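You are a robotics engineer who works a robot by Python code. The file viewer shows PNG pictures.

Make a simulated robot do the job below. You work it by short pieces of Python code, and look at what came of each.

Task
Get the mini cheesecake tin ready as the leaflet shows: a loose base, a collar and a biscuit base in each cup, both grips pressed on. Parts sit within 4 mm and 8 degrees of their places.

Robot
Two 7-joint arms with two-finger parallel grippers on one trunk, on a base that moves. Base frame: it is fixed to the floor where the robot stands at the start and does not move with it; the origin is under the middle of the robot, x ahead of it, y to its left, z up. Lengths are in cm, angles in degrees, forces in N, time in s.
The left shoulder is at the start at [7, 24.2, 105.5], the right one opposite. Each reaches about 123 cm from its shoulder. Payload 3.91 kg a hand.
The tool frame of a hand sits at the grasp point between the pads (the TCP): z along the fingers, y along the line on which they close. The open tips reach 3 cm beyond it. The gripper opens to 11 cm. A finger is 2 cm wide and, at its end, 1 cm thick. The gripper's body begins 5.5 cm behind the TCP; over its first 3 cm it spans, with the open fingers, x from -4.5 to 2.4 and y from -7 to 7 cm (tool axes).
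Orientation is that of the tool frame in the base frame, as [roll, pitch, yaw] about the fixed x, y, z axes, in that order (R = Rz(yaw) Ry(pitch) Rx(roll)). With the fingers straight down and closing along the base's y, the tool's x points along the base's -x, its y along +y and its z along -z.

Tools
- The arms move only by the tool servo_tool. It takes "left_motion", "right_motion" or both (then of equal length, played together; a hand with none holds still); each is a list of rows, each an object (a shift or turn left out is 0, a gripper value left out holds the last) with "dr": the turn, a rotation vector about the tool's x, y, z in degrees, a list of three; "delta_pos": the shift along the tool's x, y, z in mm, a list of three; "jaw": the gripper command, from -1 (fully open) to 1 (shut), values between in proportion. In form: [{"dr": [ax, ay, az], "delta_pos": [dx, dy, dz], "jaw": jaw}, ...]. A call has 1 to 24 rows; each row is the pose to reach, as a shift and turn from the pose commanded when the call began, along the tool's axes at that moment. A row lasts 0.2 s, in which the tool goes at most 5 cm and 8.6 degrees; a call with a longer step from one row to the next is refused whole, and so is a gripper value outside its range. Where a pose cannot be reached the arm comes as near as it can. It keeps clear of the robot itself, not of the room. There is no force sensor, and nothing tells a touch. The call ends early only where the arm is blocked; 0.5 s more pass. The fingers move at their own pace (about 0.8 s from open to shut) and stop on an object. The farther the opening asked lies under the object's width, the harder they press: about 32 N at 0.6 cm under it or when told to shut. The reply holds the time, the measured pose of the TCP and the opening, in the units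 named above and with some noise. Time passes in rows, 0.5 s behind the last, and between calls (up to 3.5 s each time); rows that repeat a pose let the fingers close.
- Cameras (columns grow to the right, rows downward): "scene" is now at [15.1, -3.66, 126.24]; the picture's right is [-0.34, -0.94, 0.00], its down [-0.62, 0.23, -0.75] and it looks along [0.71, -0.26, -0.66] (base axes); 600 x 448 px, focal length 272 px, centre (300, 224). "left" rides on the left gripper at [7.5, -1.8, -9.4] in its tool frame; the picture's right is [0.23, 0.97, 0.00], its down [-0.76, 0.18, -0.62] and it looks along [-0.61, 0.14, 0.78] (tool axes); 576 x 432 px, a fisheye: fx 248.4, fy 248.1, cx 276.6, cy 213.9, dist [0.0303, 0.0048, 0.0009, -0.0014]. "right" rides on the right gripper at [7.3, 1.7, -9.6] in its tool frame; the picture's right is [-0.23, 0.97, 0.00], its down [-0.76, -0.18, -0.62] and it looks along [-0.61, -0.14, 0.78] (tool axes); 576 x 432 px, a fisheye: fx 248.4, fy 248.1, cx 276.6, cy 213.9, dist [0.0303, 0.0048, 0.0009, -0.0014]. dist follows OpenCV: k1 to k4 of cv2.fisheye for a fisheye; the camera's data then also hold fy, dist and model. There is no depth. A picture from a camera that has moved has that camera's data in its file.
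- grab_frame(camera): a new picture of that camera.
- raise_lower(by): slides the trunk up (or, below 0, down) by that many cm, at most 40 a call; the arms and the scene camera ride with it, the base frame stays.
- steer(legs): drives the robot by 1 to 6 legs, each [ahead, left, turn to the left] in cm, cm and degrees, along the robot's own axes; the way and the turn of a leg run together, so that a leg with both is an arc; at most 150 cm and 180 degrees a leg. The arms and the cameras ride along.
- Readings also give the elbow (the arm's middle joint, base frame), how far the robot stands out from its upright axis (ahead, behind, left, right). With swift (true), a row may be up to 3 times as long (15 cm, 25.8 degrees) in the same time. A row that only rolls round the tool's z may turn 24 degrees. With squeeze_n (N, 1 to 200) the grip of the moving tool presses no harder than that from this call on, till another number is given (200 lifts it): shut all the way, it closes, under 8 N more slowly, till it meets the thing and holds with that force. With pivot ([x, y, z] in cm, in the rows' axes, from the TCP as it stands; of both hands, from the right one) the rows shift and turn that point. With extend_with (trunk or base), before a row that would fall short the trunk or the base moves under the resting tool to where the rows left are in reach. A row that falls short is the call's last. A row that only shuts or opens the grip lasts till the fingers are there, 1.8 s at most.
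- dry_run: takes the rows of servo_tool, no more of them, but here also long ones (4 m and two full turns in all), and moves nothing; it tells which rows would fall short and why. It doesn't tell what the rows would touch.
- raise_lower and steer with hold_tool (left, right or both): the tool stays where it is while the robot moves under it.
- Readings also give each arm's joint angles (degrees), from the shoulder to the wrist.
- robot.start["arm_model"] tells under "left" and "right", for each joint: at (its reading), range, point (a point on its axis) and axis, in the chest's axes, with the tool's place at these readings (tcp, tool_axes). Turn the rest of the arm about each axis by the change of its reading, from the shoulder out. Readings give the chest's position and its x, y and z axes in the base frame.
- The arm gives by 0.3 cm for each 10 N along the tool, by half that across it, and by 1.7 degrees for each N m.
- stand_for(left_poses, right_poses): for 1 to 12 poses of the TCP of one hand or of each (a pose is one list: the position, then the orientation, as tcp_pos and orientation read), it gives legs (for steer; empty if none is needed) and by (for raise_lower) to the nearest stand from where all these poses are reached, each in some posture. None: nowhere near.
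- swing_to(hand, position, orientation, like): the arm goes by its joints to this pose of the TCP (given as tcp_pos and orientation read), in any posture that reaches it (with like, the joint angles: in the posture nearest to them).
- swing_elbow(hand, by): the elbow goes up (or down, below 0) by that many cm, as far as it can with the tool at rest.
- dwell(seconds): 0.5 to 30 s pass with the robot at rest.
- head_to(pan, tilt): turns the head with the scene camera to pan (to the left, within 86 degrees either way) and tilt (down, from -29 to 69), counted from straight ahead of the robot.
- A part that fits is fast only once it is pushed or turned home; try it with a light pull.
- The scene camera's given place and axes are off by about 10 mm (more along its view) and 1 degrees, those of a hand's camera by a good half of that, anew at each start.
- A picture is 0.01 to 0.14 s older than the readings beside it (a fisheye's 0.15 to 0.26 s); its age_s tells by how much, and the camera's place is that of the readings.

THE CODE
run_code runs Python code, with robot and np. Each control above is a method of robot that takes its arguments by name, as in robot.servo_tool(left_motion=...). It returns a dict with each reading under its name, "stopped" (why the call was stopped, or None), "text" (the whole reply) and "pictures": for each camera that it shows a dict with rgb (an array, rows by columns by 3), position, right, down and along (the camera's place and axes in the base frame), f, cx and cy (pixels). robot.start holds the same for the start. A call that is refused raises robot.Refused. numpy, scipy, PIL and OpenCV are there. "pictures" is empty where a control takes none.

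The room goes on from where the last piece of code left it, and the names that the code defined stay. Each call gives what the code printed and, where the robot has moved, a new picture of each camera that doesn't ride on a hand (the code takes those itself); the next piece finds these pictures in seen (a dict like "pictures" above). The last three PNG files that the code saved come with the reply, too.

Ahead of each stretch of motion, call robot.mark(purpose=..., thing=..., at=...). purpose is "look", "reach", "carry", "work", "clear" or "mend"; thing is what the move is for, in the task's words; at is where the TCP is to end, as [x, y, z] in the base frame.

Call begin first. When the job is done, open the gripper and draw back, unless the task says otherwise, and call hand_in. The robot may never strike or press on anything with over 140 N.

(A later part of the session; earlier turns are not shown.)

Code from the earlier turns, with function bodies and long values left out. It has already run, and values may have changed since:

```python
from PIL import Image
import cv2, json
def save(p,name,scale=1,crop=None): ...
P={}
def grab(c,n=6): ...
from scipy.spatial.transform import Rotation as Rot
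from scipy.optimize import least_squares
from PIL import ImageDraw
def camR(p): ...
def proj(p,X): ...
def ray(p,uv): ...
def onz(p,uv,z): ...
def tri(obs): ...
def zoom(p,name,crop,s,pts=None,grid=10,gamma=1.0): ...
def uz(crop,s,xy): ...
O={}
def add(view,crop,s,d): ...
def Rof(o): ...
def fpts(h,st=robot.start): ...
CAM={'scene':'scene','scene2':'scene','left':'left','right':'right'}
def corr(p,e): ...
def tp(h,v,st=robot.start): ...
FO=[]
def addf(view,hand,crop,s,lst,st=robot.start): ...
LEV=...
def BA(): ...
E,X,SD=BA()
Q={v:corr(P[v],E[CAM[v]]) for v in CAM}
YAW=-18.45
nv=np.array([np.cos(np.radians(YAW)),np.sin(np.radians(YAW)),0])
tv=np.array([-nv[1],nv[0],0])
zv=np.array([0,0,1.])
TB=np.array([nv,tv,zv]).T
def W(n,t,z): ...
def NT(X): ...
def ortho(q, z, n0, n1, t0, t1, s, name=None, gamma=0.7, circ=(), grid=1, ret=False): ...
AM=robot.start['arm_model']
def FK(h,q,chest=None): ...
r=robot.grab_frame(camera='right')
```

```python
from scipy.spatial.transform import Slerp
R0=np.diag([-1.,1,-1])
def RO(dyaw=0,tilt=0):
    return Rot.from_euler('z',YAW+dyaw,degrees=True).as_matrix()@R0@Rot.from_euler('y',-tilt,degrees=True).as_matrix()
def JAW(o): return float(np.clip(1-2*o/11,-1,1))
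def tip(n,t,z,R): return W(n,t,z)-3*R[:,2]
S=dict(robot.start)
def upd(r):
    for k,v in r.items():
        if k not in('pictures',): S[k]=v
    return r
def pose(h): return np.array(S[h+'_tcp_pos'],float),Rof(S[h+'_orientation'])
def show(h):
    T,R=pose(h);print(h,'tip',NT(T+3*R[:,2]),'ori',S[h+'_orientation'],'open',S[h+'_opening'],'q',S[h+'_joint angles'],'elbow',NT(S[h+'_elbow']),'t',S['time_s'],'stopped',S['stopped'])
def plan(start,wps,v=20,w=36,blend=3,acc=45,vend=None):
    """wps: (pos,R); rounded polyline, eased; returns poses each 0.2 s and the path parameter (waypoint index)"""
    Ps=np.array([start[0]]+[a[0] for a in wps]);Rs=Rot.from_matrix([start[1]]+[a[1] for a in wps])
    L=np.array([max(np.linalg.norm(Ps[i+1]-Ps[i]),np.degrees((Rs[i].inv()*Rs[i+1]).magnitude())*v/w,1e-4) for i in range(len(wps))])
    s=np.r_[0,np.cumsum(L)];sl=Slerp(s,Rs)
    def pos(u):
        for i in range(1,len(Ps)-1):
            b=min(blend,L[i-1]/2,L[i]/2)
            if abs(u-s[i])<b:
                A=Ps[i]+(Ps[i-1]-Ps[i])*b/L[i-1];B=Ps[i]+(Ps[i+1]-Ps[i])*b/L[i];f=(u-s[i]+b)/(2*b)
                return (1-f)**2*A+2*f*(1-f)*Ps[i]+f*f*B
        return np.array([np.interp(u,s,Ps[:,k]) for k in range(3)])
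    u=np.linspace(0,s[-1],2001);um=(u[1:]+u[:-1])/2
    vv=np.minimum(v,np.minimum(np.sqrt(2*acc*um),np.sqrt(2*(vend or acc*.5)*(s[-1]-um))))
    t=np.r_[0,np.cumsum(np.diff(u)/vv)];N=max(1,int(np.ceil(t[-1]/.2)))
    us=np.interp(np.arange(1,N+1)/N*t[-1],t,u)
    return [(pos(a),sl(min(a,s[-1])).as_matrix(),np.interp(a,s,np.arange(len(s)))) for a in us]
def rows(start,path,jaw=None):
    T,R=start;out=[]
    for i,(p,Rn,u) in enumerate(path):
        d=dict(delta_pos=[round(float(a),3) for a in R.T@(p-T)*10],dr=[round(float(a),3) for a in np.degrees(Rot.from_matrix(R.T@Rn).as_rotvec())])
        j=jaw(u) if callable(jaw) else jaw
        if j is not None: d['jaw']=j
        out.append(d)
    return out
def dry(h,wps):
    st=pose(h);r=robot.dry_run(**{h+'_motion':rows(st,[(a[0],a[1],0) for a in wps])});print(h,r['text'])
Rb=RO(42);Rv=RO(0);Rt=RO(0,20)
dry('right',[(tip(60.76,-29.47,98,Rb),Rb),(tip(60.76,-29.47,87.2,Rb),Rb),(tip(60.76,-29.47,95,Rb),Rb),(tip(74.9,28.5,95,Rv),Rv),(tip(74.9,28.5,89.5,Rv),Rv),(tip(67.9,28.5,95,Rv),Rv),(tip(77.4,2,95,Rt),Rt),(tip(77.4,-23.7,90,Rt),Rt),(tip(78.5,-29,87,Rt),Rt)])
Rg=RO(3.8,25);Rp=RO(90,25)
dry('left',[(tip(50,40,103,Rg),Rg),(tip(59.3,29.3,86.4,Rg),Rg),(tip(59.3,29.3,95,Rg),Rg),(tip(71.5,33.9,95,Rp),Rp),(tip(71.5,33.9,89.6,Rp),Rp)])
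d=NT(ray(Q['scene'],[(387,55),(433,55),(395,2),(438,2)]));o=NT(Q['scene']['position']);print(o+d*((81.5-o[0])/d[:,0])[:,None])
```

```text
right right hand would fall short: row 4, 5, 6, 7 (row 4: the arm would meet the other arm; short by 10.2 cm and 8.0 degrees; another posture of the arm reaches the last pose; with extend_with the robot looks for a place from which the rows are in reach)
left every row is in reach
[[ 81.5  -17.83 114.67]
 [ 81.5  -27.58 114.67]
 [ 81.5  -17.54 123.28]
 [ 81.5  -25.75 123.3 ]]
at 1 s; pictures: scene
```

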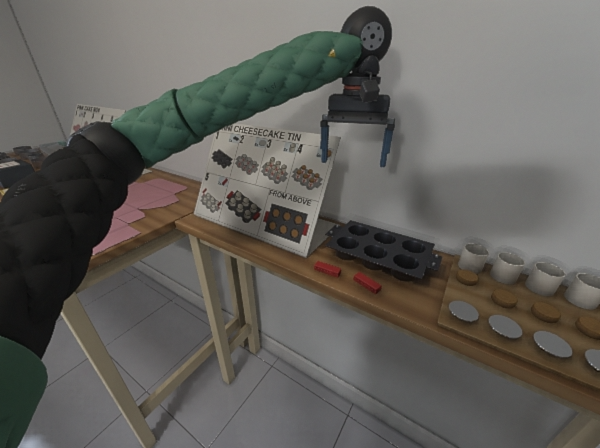

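```python
def play(paths,jaws={},**kw):
    N=max(len(p) for p in paths.values());i=0
    while i<N:
        a={}
        for h,p in paths.items():
            seg=[p[min(k,len(p)-1)] for k in range(i,min(N,i+24))]
            a[h+'_motion']=rows(pose(h) if i==0 else p[min(i-1,len(p)-1)][:2],seg,jaws.get(h))
        r=upd(robot.servo_tool(**a,**kw));i+=24
        if r['stopped']: print('STOPPED',r['stopped']);break
    return r
def go(h,wps,jaw=None,sq=None,**kw):
    p=plan(pose(h),wps,**kw)
    r=play({h:p},{h:jaw},**({'squeeze_n':sq} if sq else {}));show(h);return r
ST={}
def view(c,name,n=4):
    P[name]=grab(c,n);CAM[name]=c;ST[name]=dict(S);Q[name]=corr(P[name],E[c]);return Q[name]
upd(robot.head_to(pan=-12,tilt=40))
tg=tip(60.76,-29.47,96,Rb)
robot.mark(purpose="reach",thing="loose base",at=list(tg))
play({'right':plan(pose('right'),[(tg,Rb)]),'left':plan(pose('left'),[(tip(50,40,103,Rg),Rg)])},{'right':JAW(6.4),'left':JAW(7.6)})
show('right');show('left')
view('right','r1');view('left','l1');view('scene','s1')
save(P['r1'],'a.png',2.5);save(P['l1'],'b.png',2)
```

```text
right tip [ 60.68 -29.39  96.4 ] ori [-179.9, -0.2, -156.6] open 6.47 q [112.3, 89.9, -93.8, 133.1, -77.4, 103.3, -158.8] elbow [ 34.63 -70.98 106.55] t 5.7 stopped None
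left tip [ 49.8   39.95 103.11] ori [179.9, 24.9, 165.2] open 7.57 q [101.7, 62.7, -77.5, 134.9, -91.5, 89.0, -121.9] elbow [ 10.23  77.83 111.41] t 5.7 stopped None
at 6 s; pictures: scene, a.png, b.png
```

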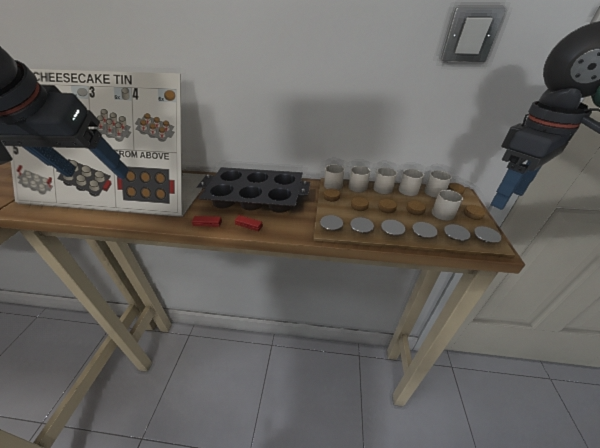

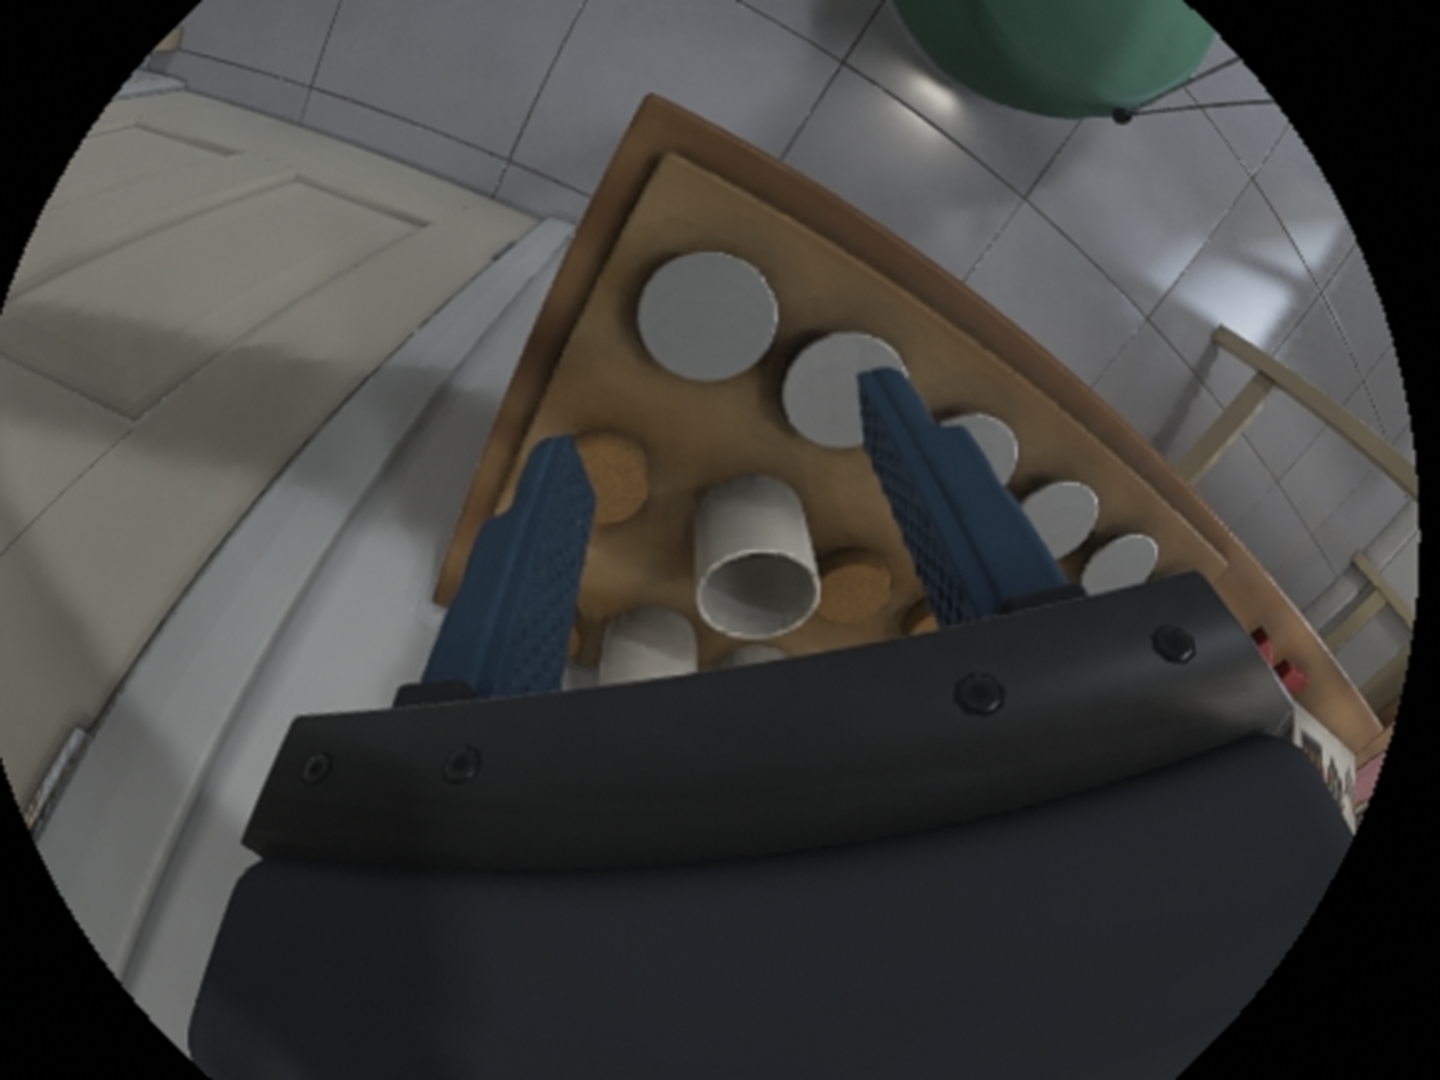

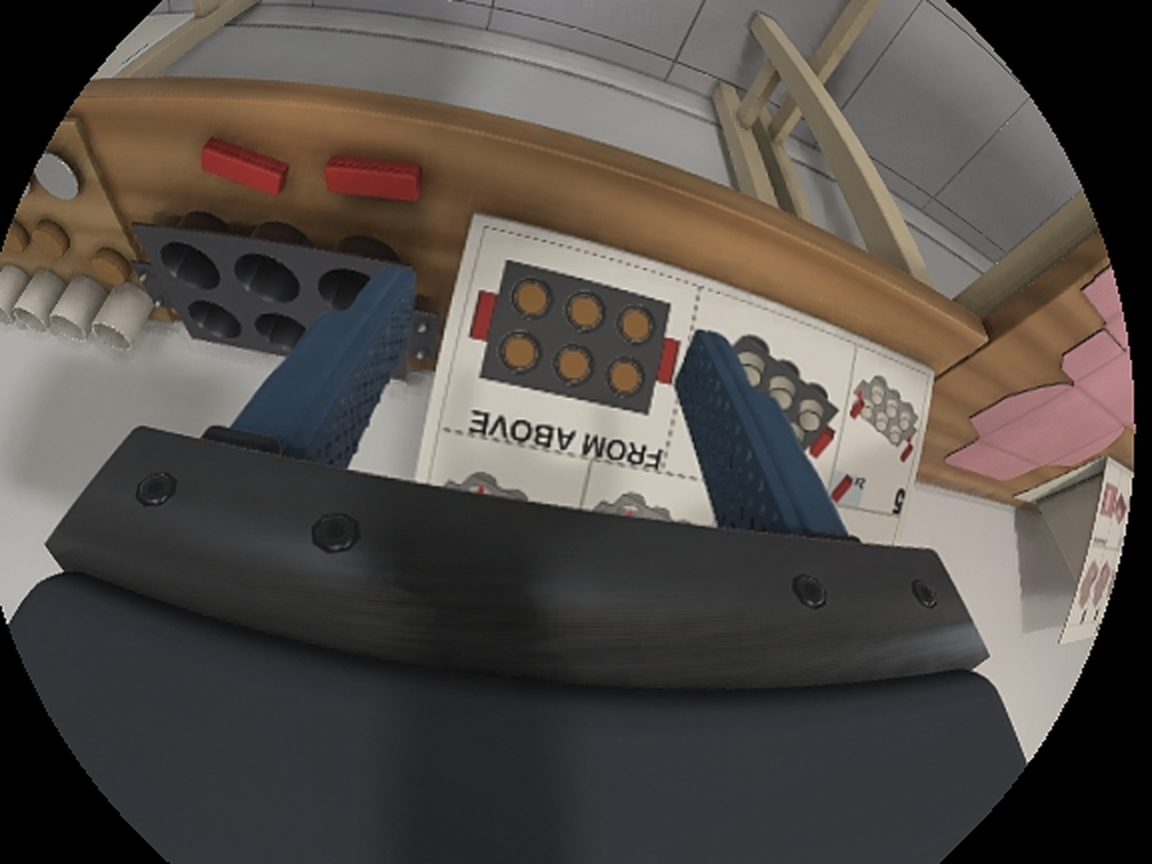

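```python
MNT={}
for h in ['left','right']:
    T=np.array(robot.start[h+'_tcp_pos']);R=Rof(robot.start[h+'_orientation'])
    MNT[h]=(R.T@(P[h]['position']-T),R.T@camR(P[h]));print(h,MNT[h])
def tcp_from(p,h):
    R=camR(p)@MNT[h][1].T;return p['position']-R@MNT[h][0],R
for h,v in [('right','r1'),('left','l1')]:
    T,R=tcp_from(P[v],h);print(T,S[h+'_tcp_pos'],Rot.from_matrix(R).as_euler('xyz',degrees=True),S[h+'_orientation'])
    print(np.array([robot.grab_frame(camera=h)['pictures'][h]['position'] for i in range(3)]))
def circ(c,r,n=48):
    a=np.linspace(0,2*np.pi,n,endpoint=False);return np.asarray(c)+r*np.c_[np.cos(a),np.sin(a),0*a]
pts=np.vstack([circ(X[k],2.45) for k in['b6','b5','b4','b3','b2']]+[circ(X['r6'],2.35),circ(X['k5'],2),circ(X['k4'],2)])
zoom(P['r1'],'a.png',(190,25,500,275),5,proj(Q['r1'],pts),gamma=.7)
pts=np.array([X[k] for k in X if k[0] in 'cpug'])
zoom(P['l1'],'b.png',(0,50,250,200),6,proj(Q['l1'],pts),gamma=.6)
```

```text
left (array([ 7.45, -1.75, -9.31]), array([[ 0.23, -0.76, -0.61],
       [ 0.97,  0.18,  0.14],
       [-0.  , -0.62,  0.78]]))
right (array([ 7.17,  1.75, -9.79]), array([[-0.23, -0.76, -0.6 ],
       [ 0.97, -0.18, -0.14],
       [ 0.  , -0.62,  0.78]]))
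[ 48.23 -47.08  99.21] [48.27, -47.07, 99.4] [-179.84    0.12 -156.36] [-179.9, -0.2, -156.6]
[[ 40.93 -48.33 108.98]
 [ 40.93 -48.33 108.98]
 [ 40.93 -48.33 108.98]]
[ 58.57  22.52 105.83] [58.66, 22.45, 105.83] [179.97  25.1  165.23] [179.9, 24.9, 165.2]
[[ 47.78  23.55 111.1 ]
 [ 47.78  23.55 111.1 ]
 [ 47.78  23.55 111.1 ]]
at 6 s; pictures: a.png, b.png
```

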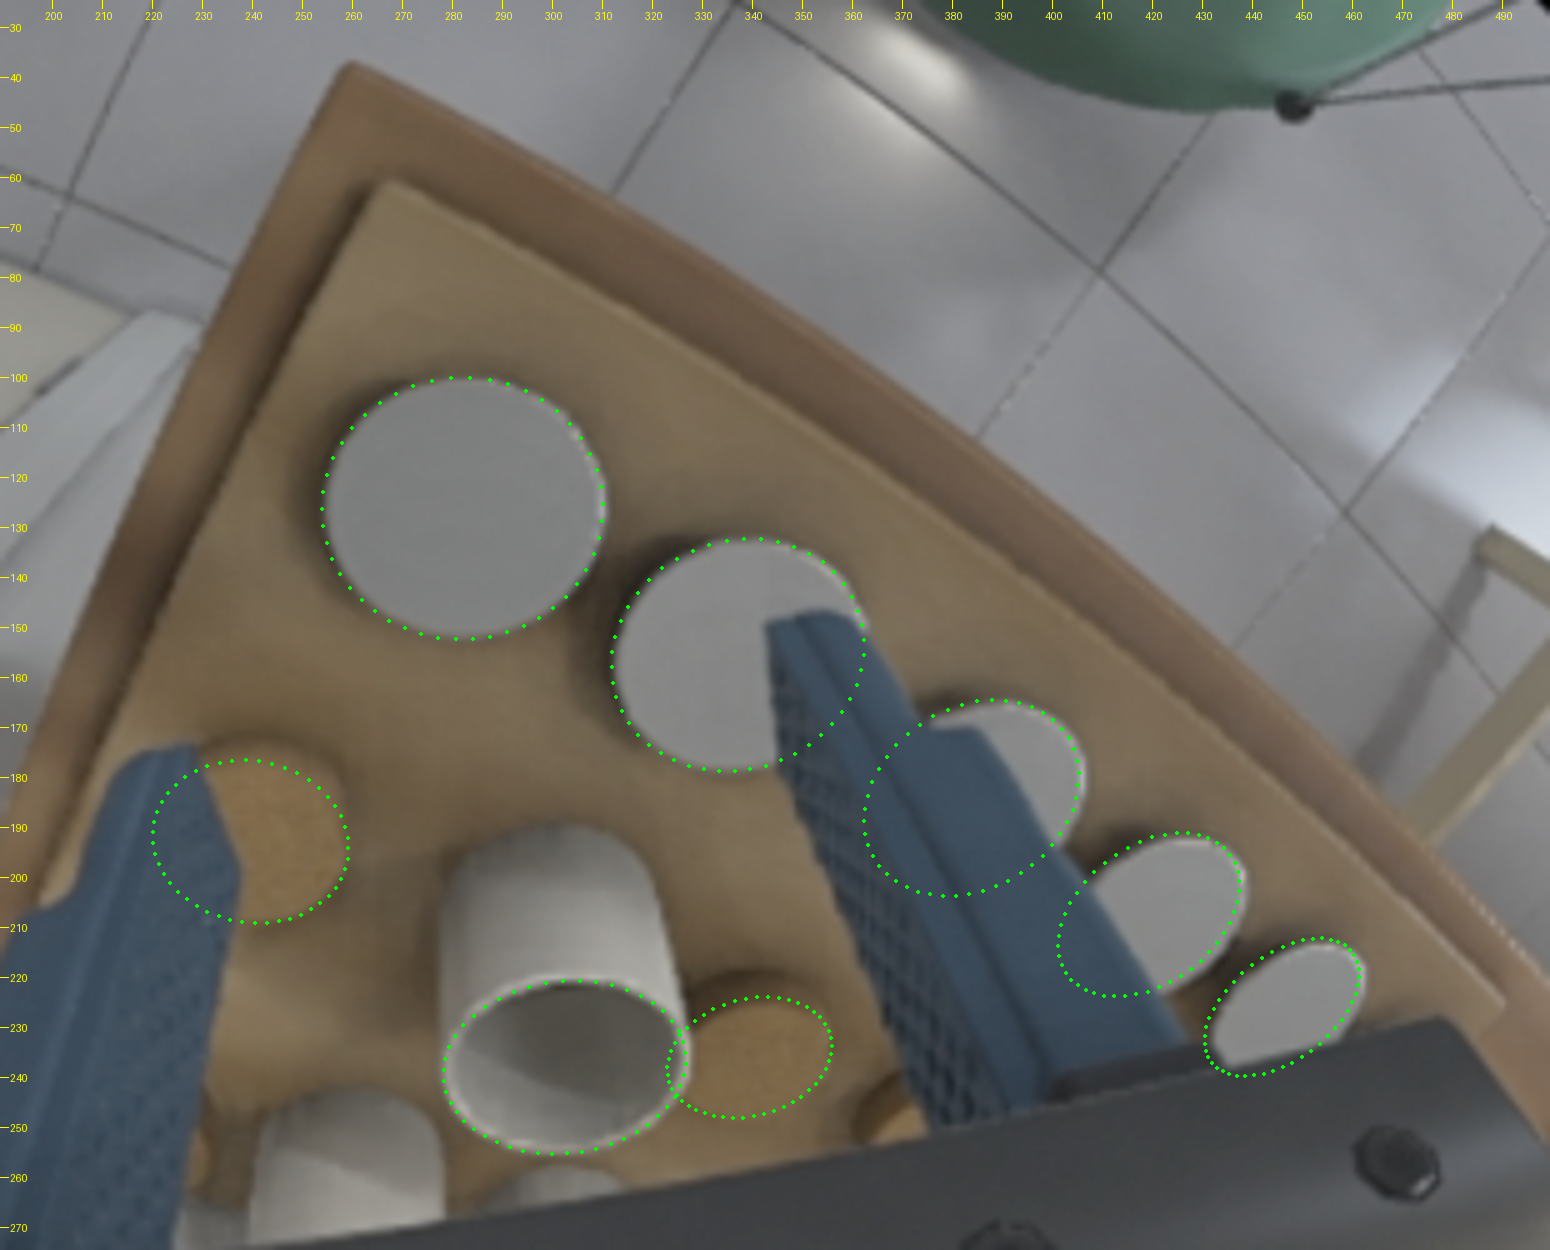

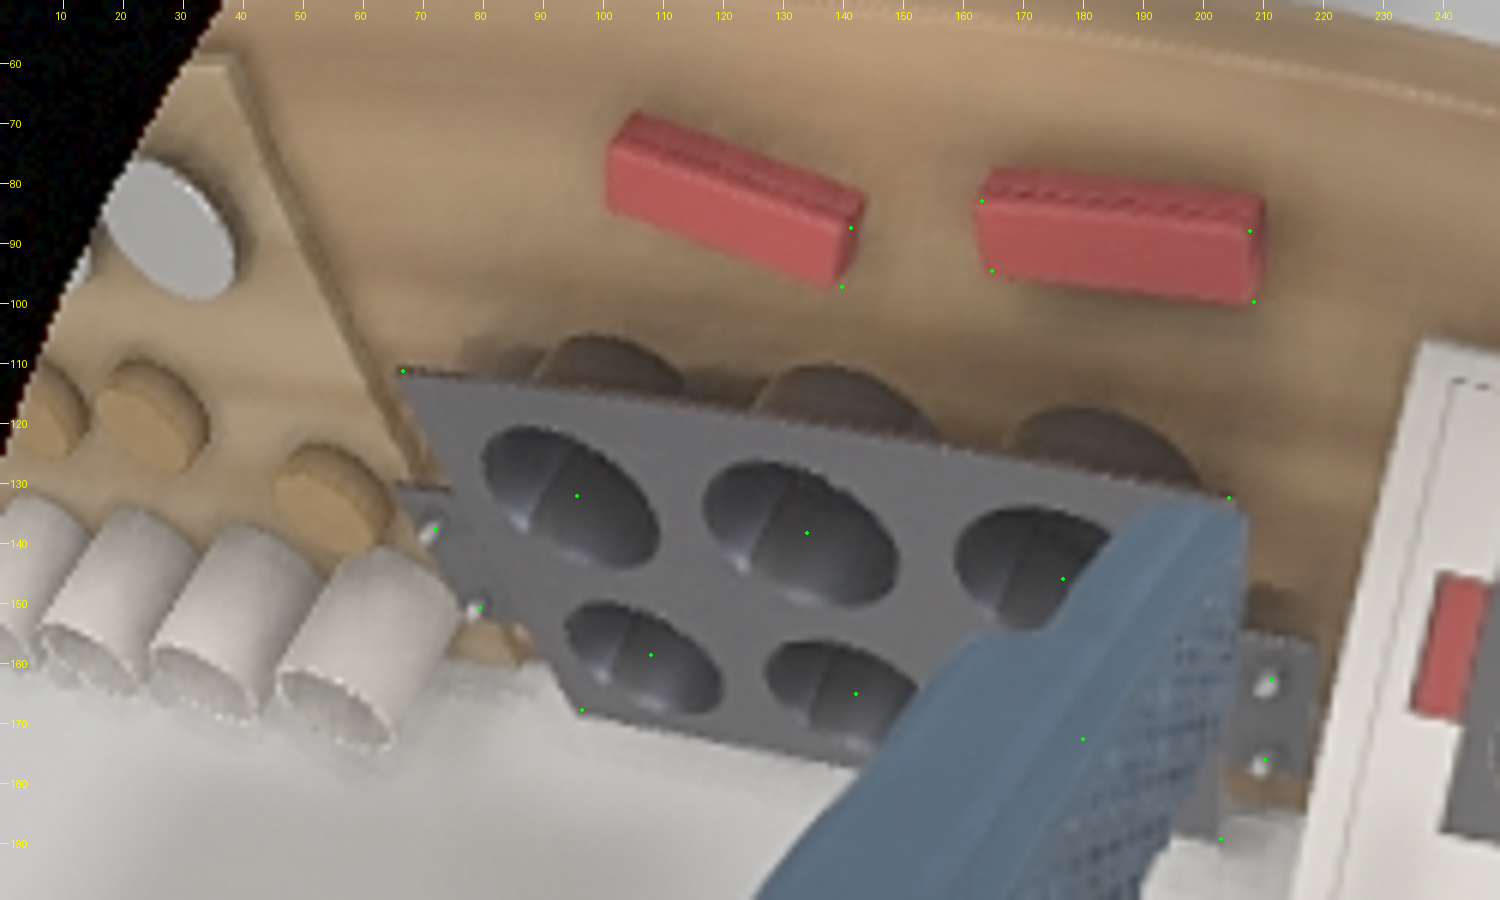

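```python
from scipy.ndimage import map_coordinates, gaussian_filter
def edges(q,c,r,sign,ang=None,span=.35,chan=None,n=72,R=None,minc=4):
    """edge pixels near a circle; sign +1: brighter outside, -1: brighter inside, 0: either"""
    R=np.eye(3) if R is None else R
    im=q['rgb'].astype(float);g=im.mean(2) if chan is None else im@np.array(chan,float)
    a=np.radians(np.linspace(0,360,n,endpoint=False) if ang is None else np.asarray(ang,float))
    rs=r+np.linspace(-span,span,57);out=[];good=[]
    for t in a:
        d=R@np.array([np.cos(t),np.sin(t),0]);uv=proj(q,np.asarray(c)+rs[:,None]*d)
        if uv.min()<2 or uv[:,0].max()>g.shape[1]-3 or uv[:,1].max()>g.shape[0]-3: continue
        v=map_coordinates(g,[uv[:,1],uv[:,0]],order=1);px=np.linalg.norm(uv[-1]-uv[0])/56
        dv=gaussian_filter(v,.6/px,order=1,mode='nearest')/px
        dv=np.abs(dv) if sign==0 else dv*sign
        i=np.argmax(dv)
        if 2<i<54 and dv[i]>minc:
            w=np.clip(dv-.6*dv[i],0,None);w[np.abs(np.arange(57)-i)>2/px]=0
            f=(w*np.arange(57)).sum()/w.sum();out.append([np.interp(f,np.arange(57),uv[:,k]) for k in(0,1)]);good.append(t)
    return np.array(out)
def fitc(q,uv,z,r=None):
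    p=onz(q,uv,z)[:,:2];c0=p.mean(0)
    f=lambda x:np.linalg.norm(p-x[:2],axis=1)-(x[2] if r is None else r)
    s=least_squares(f,np.r_[c0,2.4],loss='cauchy',f_scale=.03)
    e=f(s.x);return np.r_[s.x[:2],z],(s.x[2] if r is None else r),np.median(np.abs(e)),np.abs(e)<.07
BLU=(-.3,.3,1)
for v in ['right','r1']:
    for k in ['b6','b5','b4','b3']:
        uv=edges(Q[v],X[k],2.45,-1,chan=BLU);c,r,e,ok=fitc(Q[v],uv,87.7);print(v,k,NT(c),round(r,3),round(e,3),ok.sum(),len(ok))
def stof(v,h):
    T,R=tcp_from(P[v],h);return {h+'_tcp_pos':T,h+'_orientation':Rot.from_matrix(R).as_euler('xyz',degrees=True)}
addf('r1','right',(190,25),5,[((1,-3.235,3),(195,743)),((-1,-3.235,3),(241,868)),((1,3.235,3),(765,622)),((-1,3.235,3),(777,765))],stof('r1','right'))
for v,h,pt,uv,st in FO: 
    if h=='right':print(v,h,pt,proj(Q[v],tp(h,pt,st))[0]-uv)
print(S['chest position'],S['chest axes'])
zoom(P['l1'],'a.png',(180,120,400,220),6,gamma=.6)
```

```text
right b6 [ 60.77 -29.42  87.7 ] 2.415 0.014 59 60
right b5 [ 60.73 -23.49  87.7 ] 2.399 0.016 71 72
right b4 [ 60.75 -17.09  87.7 ] 2.394 0.017 70 72
right b3 [ 60.78 -10.68  87.7 ] 2.402 0.021 70 72
r1 b6 [ 60.7  -29.43  87.7 ] 2.427 0.008 72 72
r1 b5 [ 60.66 -23.47  87.7 ] 2.431 0.008 55 59
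r1 b4 [ 60.64 -16.96  87.7 ] 2.414 0.016 32 38
r1 b3 [ 60.7  -10.52  87.7 ] 2.447 0.022 42 46
right right [ 1.  -5.5  3. ] [ 0.82 -0.96]
right right [-1.  -5.5  3. ] [1.53 0.68]
right right [1.  5.5 3. ] [-1.71 -0.84]
right right [-1.   5.5  3. ] [-1.32  0.76]
scene right [1.  5.5 3. ] [ 0.82 -0.01]
scene right [-1.  -5.5  3. ] [-0.55 -0.34]
scene right [ 1.  -5.5  3. ] [0.45 0.17]
r1 right [ 1.   -3.23  3.  ] [-0.06 -0.61]
r1 right [-1.   -3.23  3.  ] [1.72 1.68]
r1 right [1.   3.23 3.  ] [-1.88 -0.49]
r1 right [-1.    3.23  3.  ] [-0.95  1.2 ]
[0.63, -0.2, 105.1] [[1.0, 0.0, -0.0059], [0.0, 1.0, 0.0011], [0.0059, -0.0011, 1.0]]
at 6 s; pictures: a.png
```

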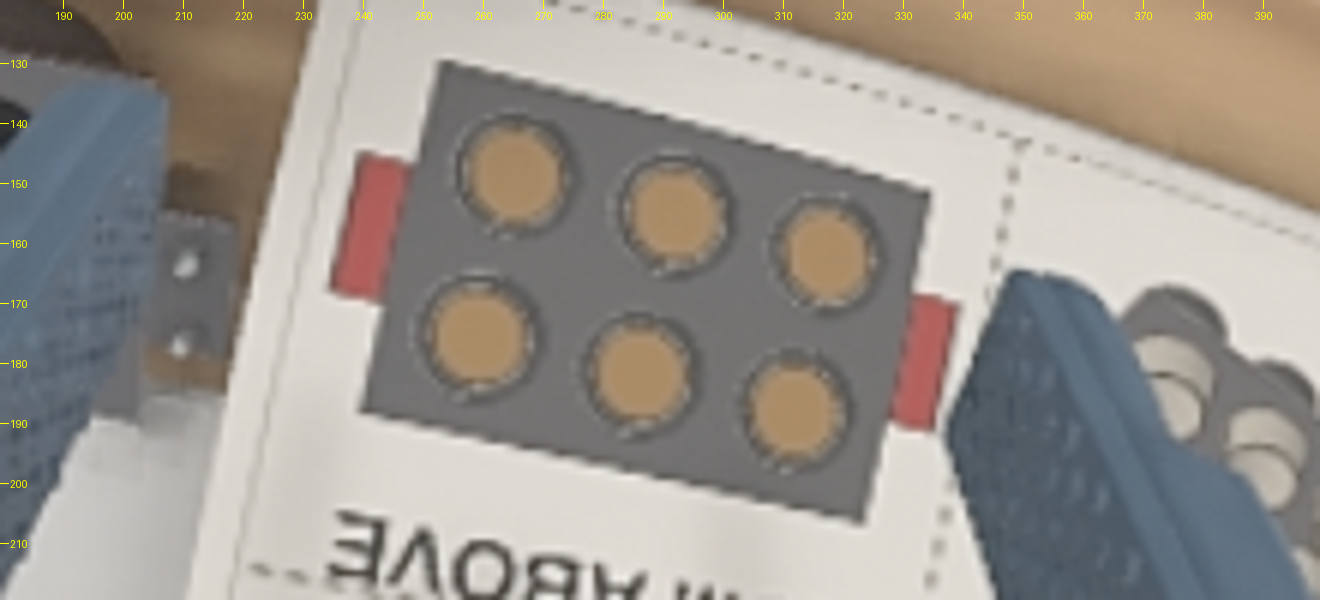

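```python
def pose(h):
    return tcp_from(robot.grab_frame(camera=h)['pictures'][h],h)
def show(h):
    T,R=pose(h);print(h,'tip',NT(T+3*R[:,2]),'ori',Rot.from_matrix(R).as_euler('xyz',degrees=True),'open',S[h+'_opening'],'q',S[h+'_joint angles'],'elbow',NT(S[h+'_elbow']),'t',S['time_s'],'stopped',S['stopped'])
tg=tip(60.72,-29.43,87.25,Rb)
robot.mark(purpose="reach",thing="loose base",at=list(tg))
go('right',[(tg,Rb)],v=12)
q=view('right','r2')
uv=edges(q,W(60.7,-29.43,87.7),2.43,-1,chan=BLU);c,r,e,ok=fitc(q,uv,87.7);print(NT(c),r,e,ok.sum())
zoom(q,'a.png',(190,90,420,270),6,uv[ok],gamma=.7)
show('right')
```

```text
right tip [ 60.57 -29.34  87.12] ori [ 179.88   -0.01 -156.52] open 6.47 q [104.1, 91.8, -97.6, 135.1, -85.8, 94.9, -159.9] elbow [ 33.51 -71.69 105.08] t 7.3 stopped None
[ 60.45 -29.51  87.7 ] 2.371077396549134 0.010248662441732392 72
right tip [ 60.57 -29.34  87.12] ori [ 179.88   -0.01 -156.52] open 6.47 q [104.1, 91.8, -97.6, 135.1, -85.8, 94.9, -159.9] elbow [ 33.51 -71.69 105.08] t 7.3 stopped None
at 7 s; pictures: scene, a.png
```

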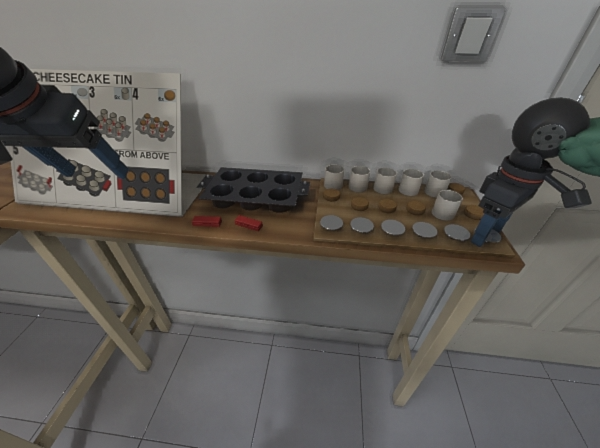

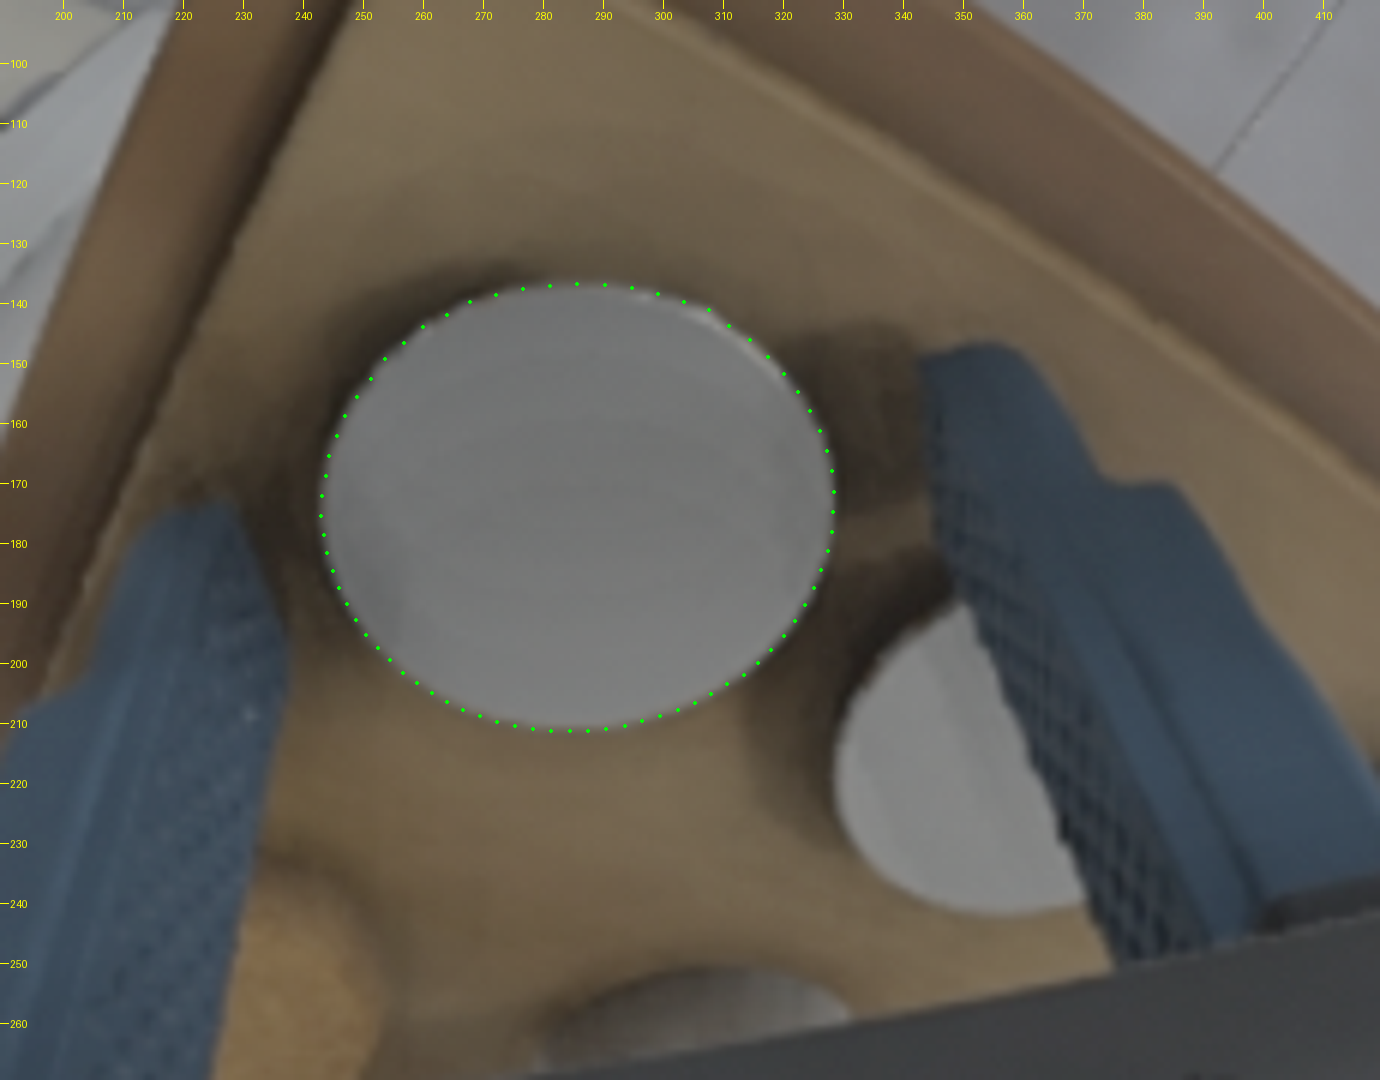

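```python
show('right');print(S['right_tcp_pos'],S['right_orientation'],pose('right')[0],tg)
for i in range(3):
    r=robot.grab_frame(camera='right');p=r['pictures']['right'];q=corr(p,E['right'])
    uv=edges(q,W(60.7,-29.43,87.7),2.43,-1,chan=BLU);c,rr,e,ok=fitc(q,uv,87.7);print(NT(c),rr,e,ok.sum(),p['position'],p['age_s'],r.keys())
print(P['r2']['position'],P['r2']['age_s'])
view('scene','s2');T,R=pose('right')
zoom(P['s2'],'a.png',(430,190,540,270),12,np.vstack([proj(Q['s2'],[T+R@np.array([x,y,3]) for x in(-1,1) for y in(-3.23,3.23,4.23)]),proj(Q['s2'],circ(X['b6'],2.43,24))]),gamma=.7)
```

```text
right tip [ 60.57 -29.34  87.12] ori [ 179.88   -0.01 -156.52] open 6.47 q [104.1, 91.8, -97.6, 135.1, -85.8, 94.9, -159.9] elbow [ 33.51 -71.69 105.08] t 7.3 stopped None
[48.34, -47.07, 90.34] [179.8, -0.3, -156.7] [ 48.17 -47.    90.12] [ 48.29 -47.13  90.25]
[ 60.45 -29.51  87.7 ] 2.3713702299293176 0.009656717273067938 72 [ 40.91 -48.27  99.92] 0.215 dict_keys(['stopped', 'text', 'taken', 'pictures'])
[ 60.45 -29.51  87.7 ] 2.370971874001264 0.01020467413143411 72 [ 40.91 -48.27  99.92] 0.215 dict_keys(['stopped', 'text', 'taken', 'pictures'])
[ 60.45 -29.51  87.7 ] 2.3713715859773474 0.009596488637378497 72 [ 40.91 -48.27  99.92] 0.215 dict_keys(['stopped', 'text', 'taken', 'pictures'])
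[ 40.91 -48.27  99.92] 0.215
at 7 s; pictures: a.png
```

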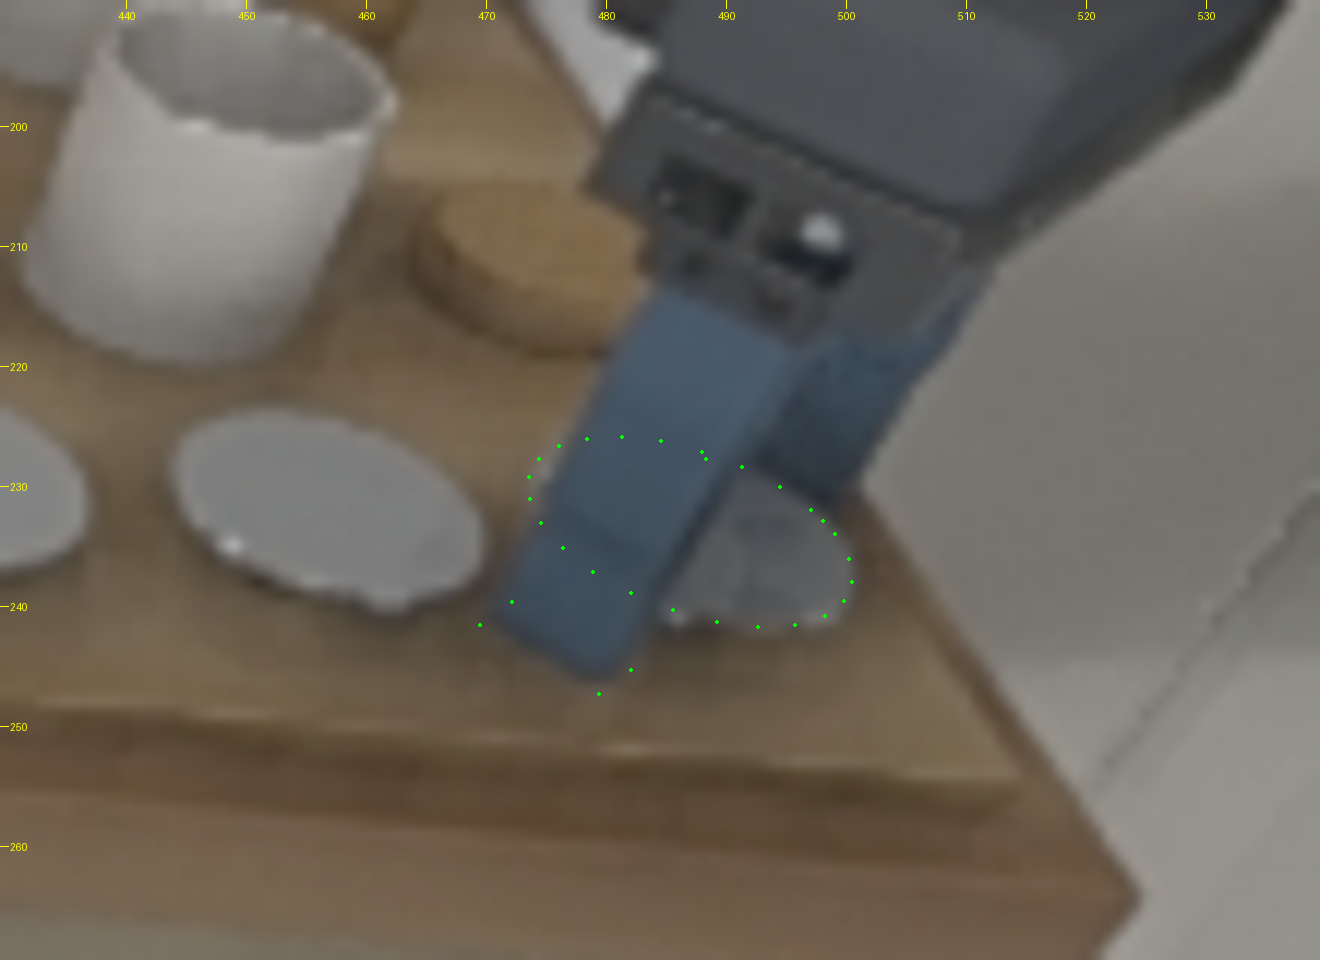

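```python
def grip(h,opening,sq=None,n=1):
    kw={'squeeze_n':sq} if sq else {}
    r=upd(robot.servo_tool(**{h+'_motion':[dict(jaw=JAW(opening))]*n},**kw));return r
robot.mark(purpose="reach",thing="loose base",at=list(tg))
grip('right',0,15);show('right');print(S['right_tcp_pos'],S['right_orientation'],pose('right')[0])
q=view('right','r3')
uv=edges(q,W(60.7,-29.43,87.7),2.43,-1,chan=BLU);c,r,e,ok=fitc(q,uv,87.7);print(NT(c),r,e,ok.sum(),P['r3']['position'])
zoom(q,'a.png',(190,90,420,270),6,uv[ok],gamma=.7)
```

```text
right tip [ 60.68 -29.42  87.15] ori [ 179.77    0.17 -156.48] open 4.67 q [104.0, 91.9, -97.5, 135.0, -85.7, 94.8, -160.1] elbow [ 33.04 -71.74 104.97] t 8.9 stopped None
[48.37, -47.09, 90.36] [179.7, -0.2, -156.7] [ 48.24 -47.13  90.15]
[ 60.61 -29.47  87.7 ] 2.413091908183464 0.0106653316552201 70 [ 40.96 -48.43  99.93]
at 9 s; pictures: scene, a.png
```

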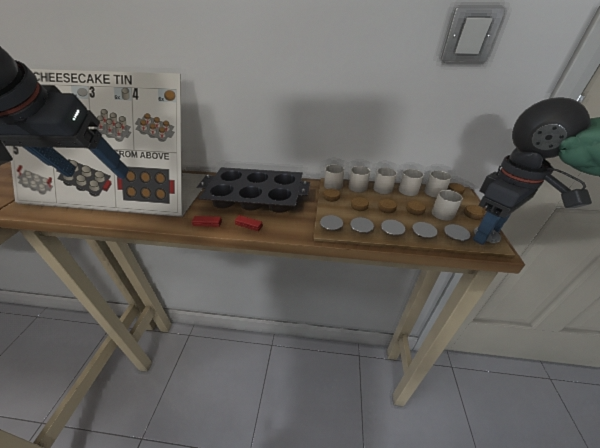

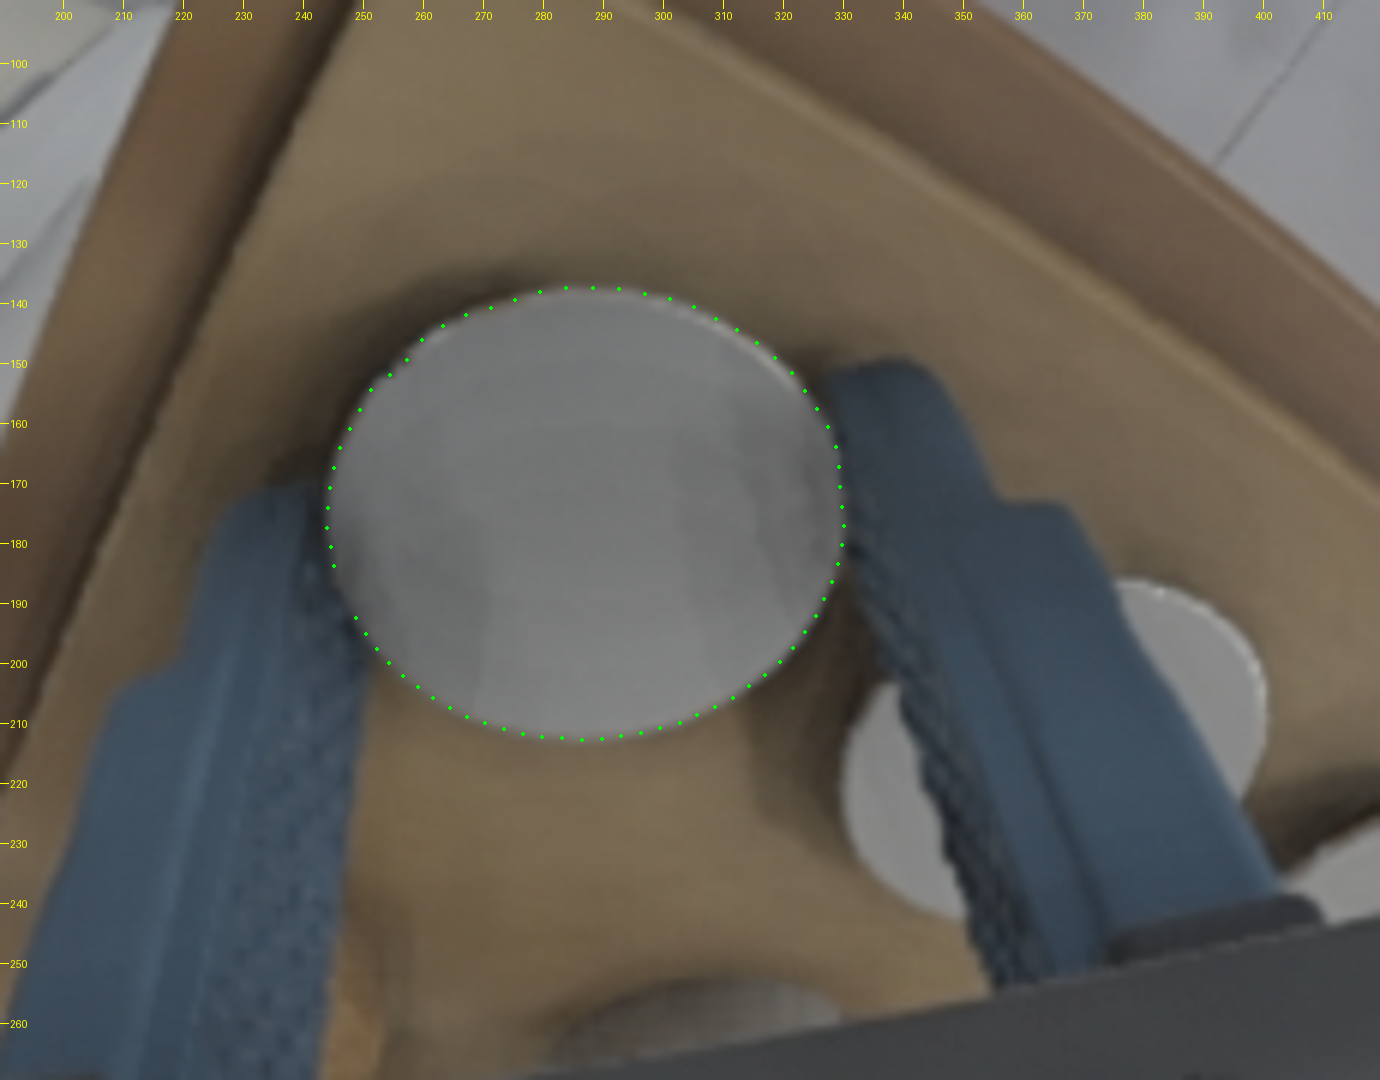

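```python
_plan=plan
def plan(start,wps,tail=1,**kw):
    p=_plan(start,wps,**kw);return p+[p[-1]]*tail
CUP={k[1:]:NT(X[k]) for k in X if k[0]=='u'}
c=CUP['FR'];tg=tip(c[0],c[1],91.3,Rv)
robot.mark(purpose="carry",thing="loose base",at=list(tip(c[0],c[1],89.4,Rv)))
go('right',[(tip(60.68,-29.42,94,Rb),Rb),(tip(c[0]-1,c[1]-4,94,Rv),Rv),(tg,Rv)],v=22,blend=4)
q=view('right','r4');view('left','l4');view('scene','s4')
pts=np.vstack([circ(W(*CUP[k]),2.7) for k in CUP])
zoom(q,'a.png',(130,60,500,290),4,proj(q,pts),gamma=.6)
zoom(P['l4'],'b.png',(0,50,250,250),6,gamma=.6)
```

```text
right tip [68.23 14.45 91.06] ori [-179.61    0.15  161.53] open 4.67 q [106.4, 37.7, -100.4, 112.6, -78.6, 85.0, -88.3] elbow [ 64.95 -35.65 117.31] t 13.3 stopped None
at 13 s; pictures: scene, a.png, b.png
```

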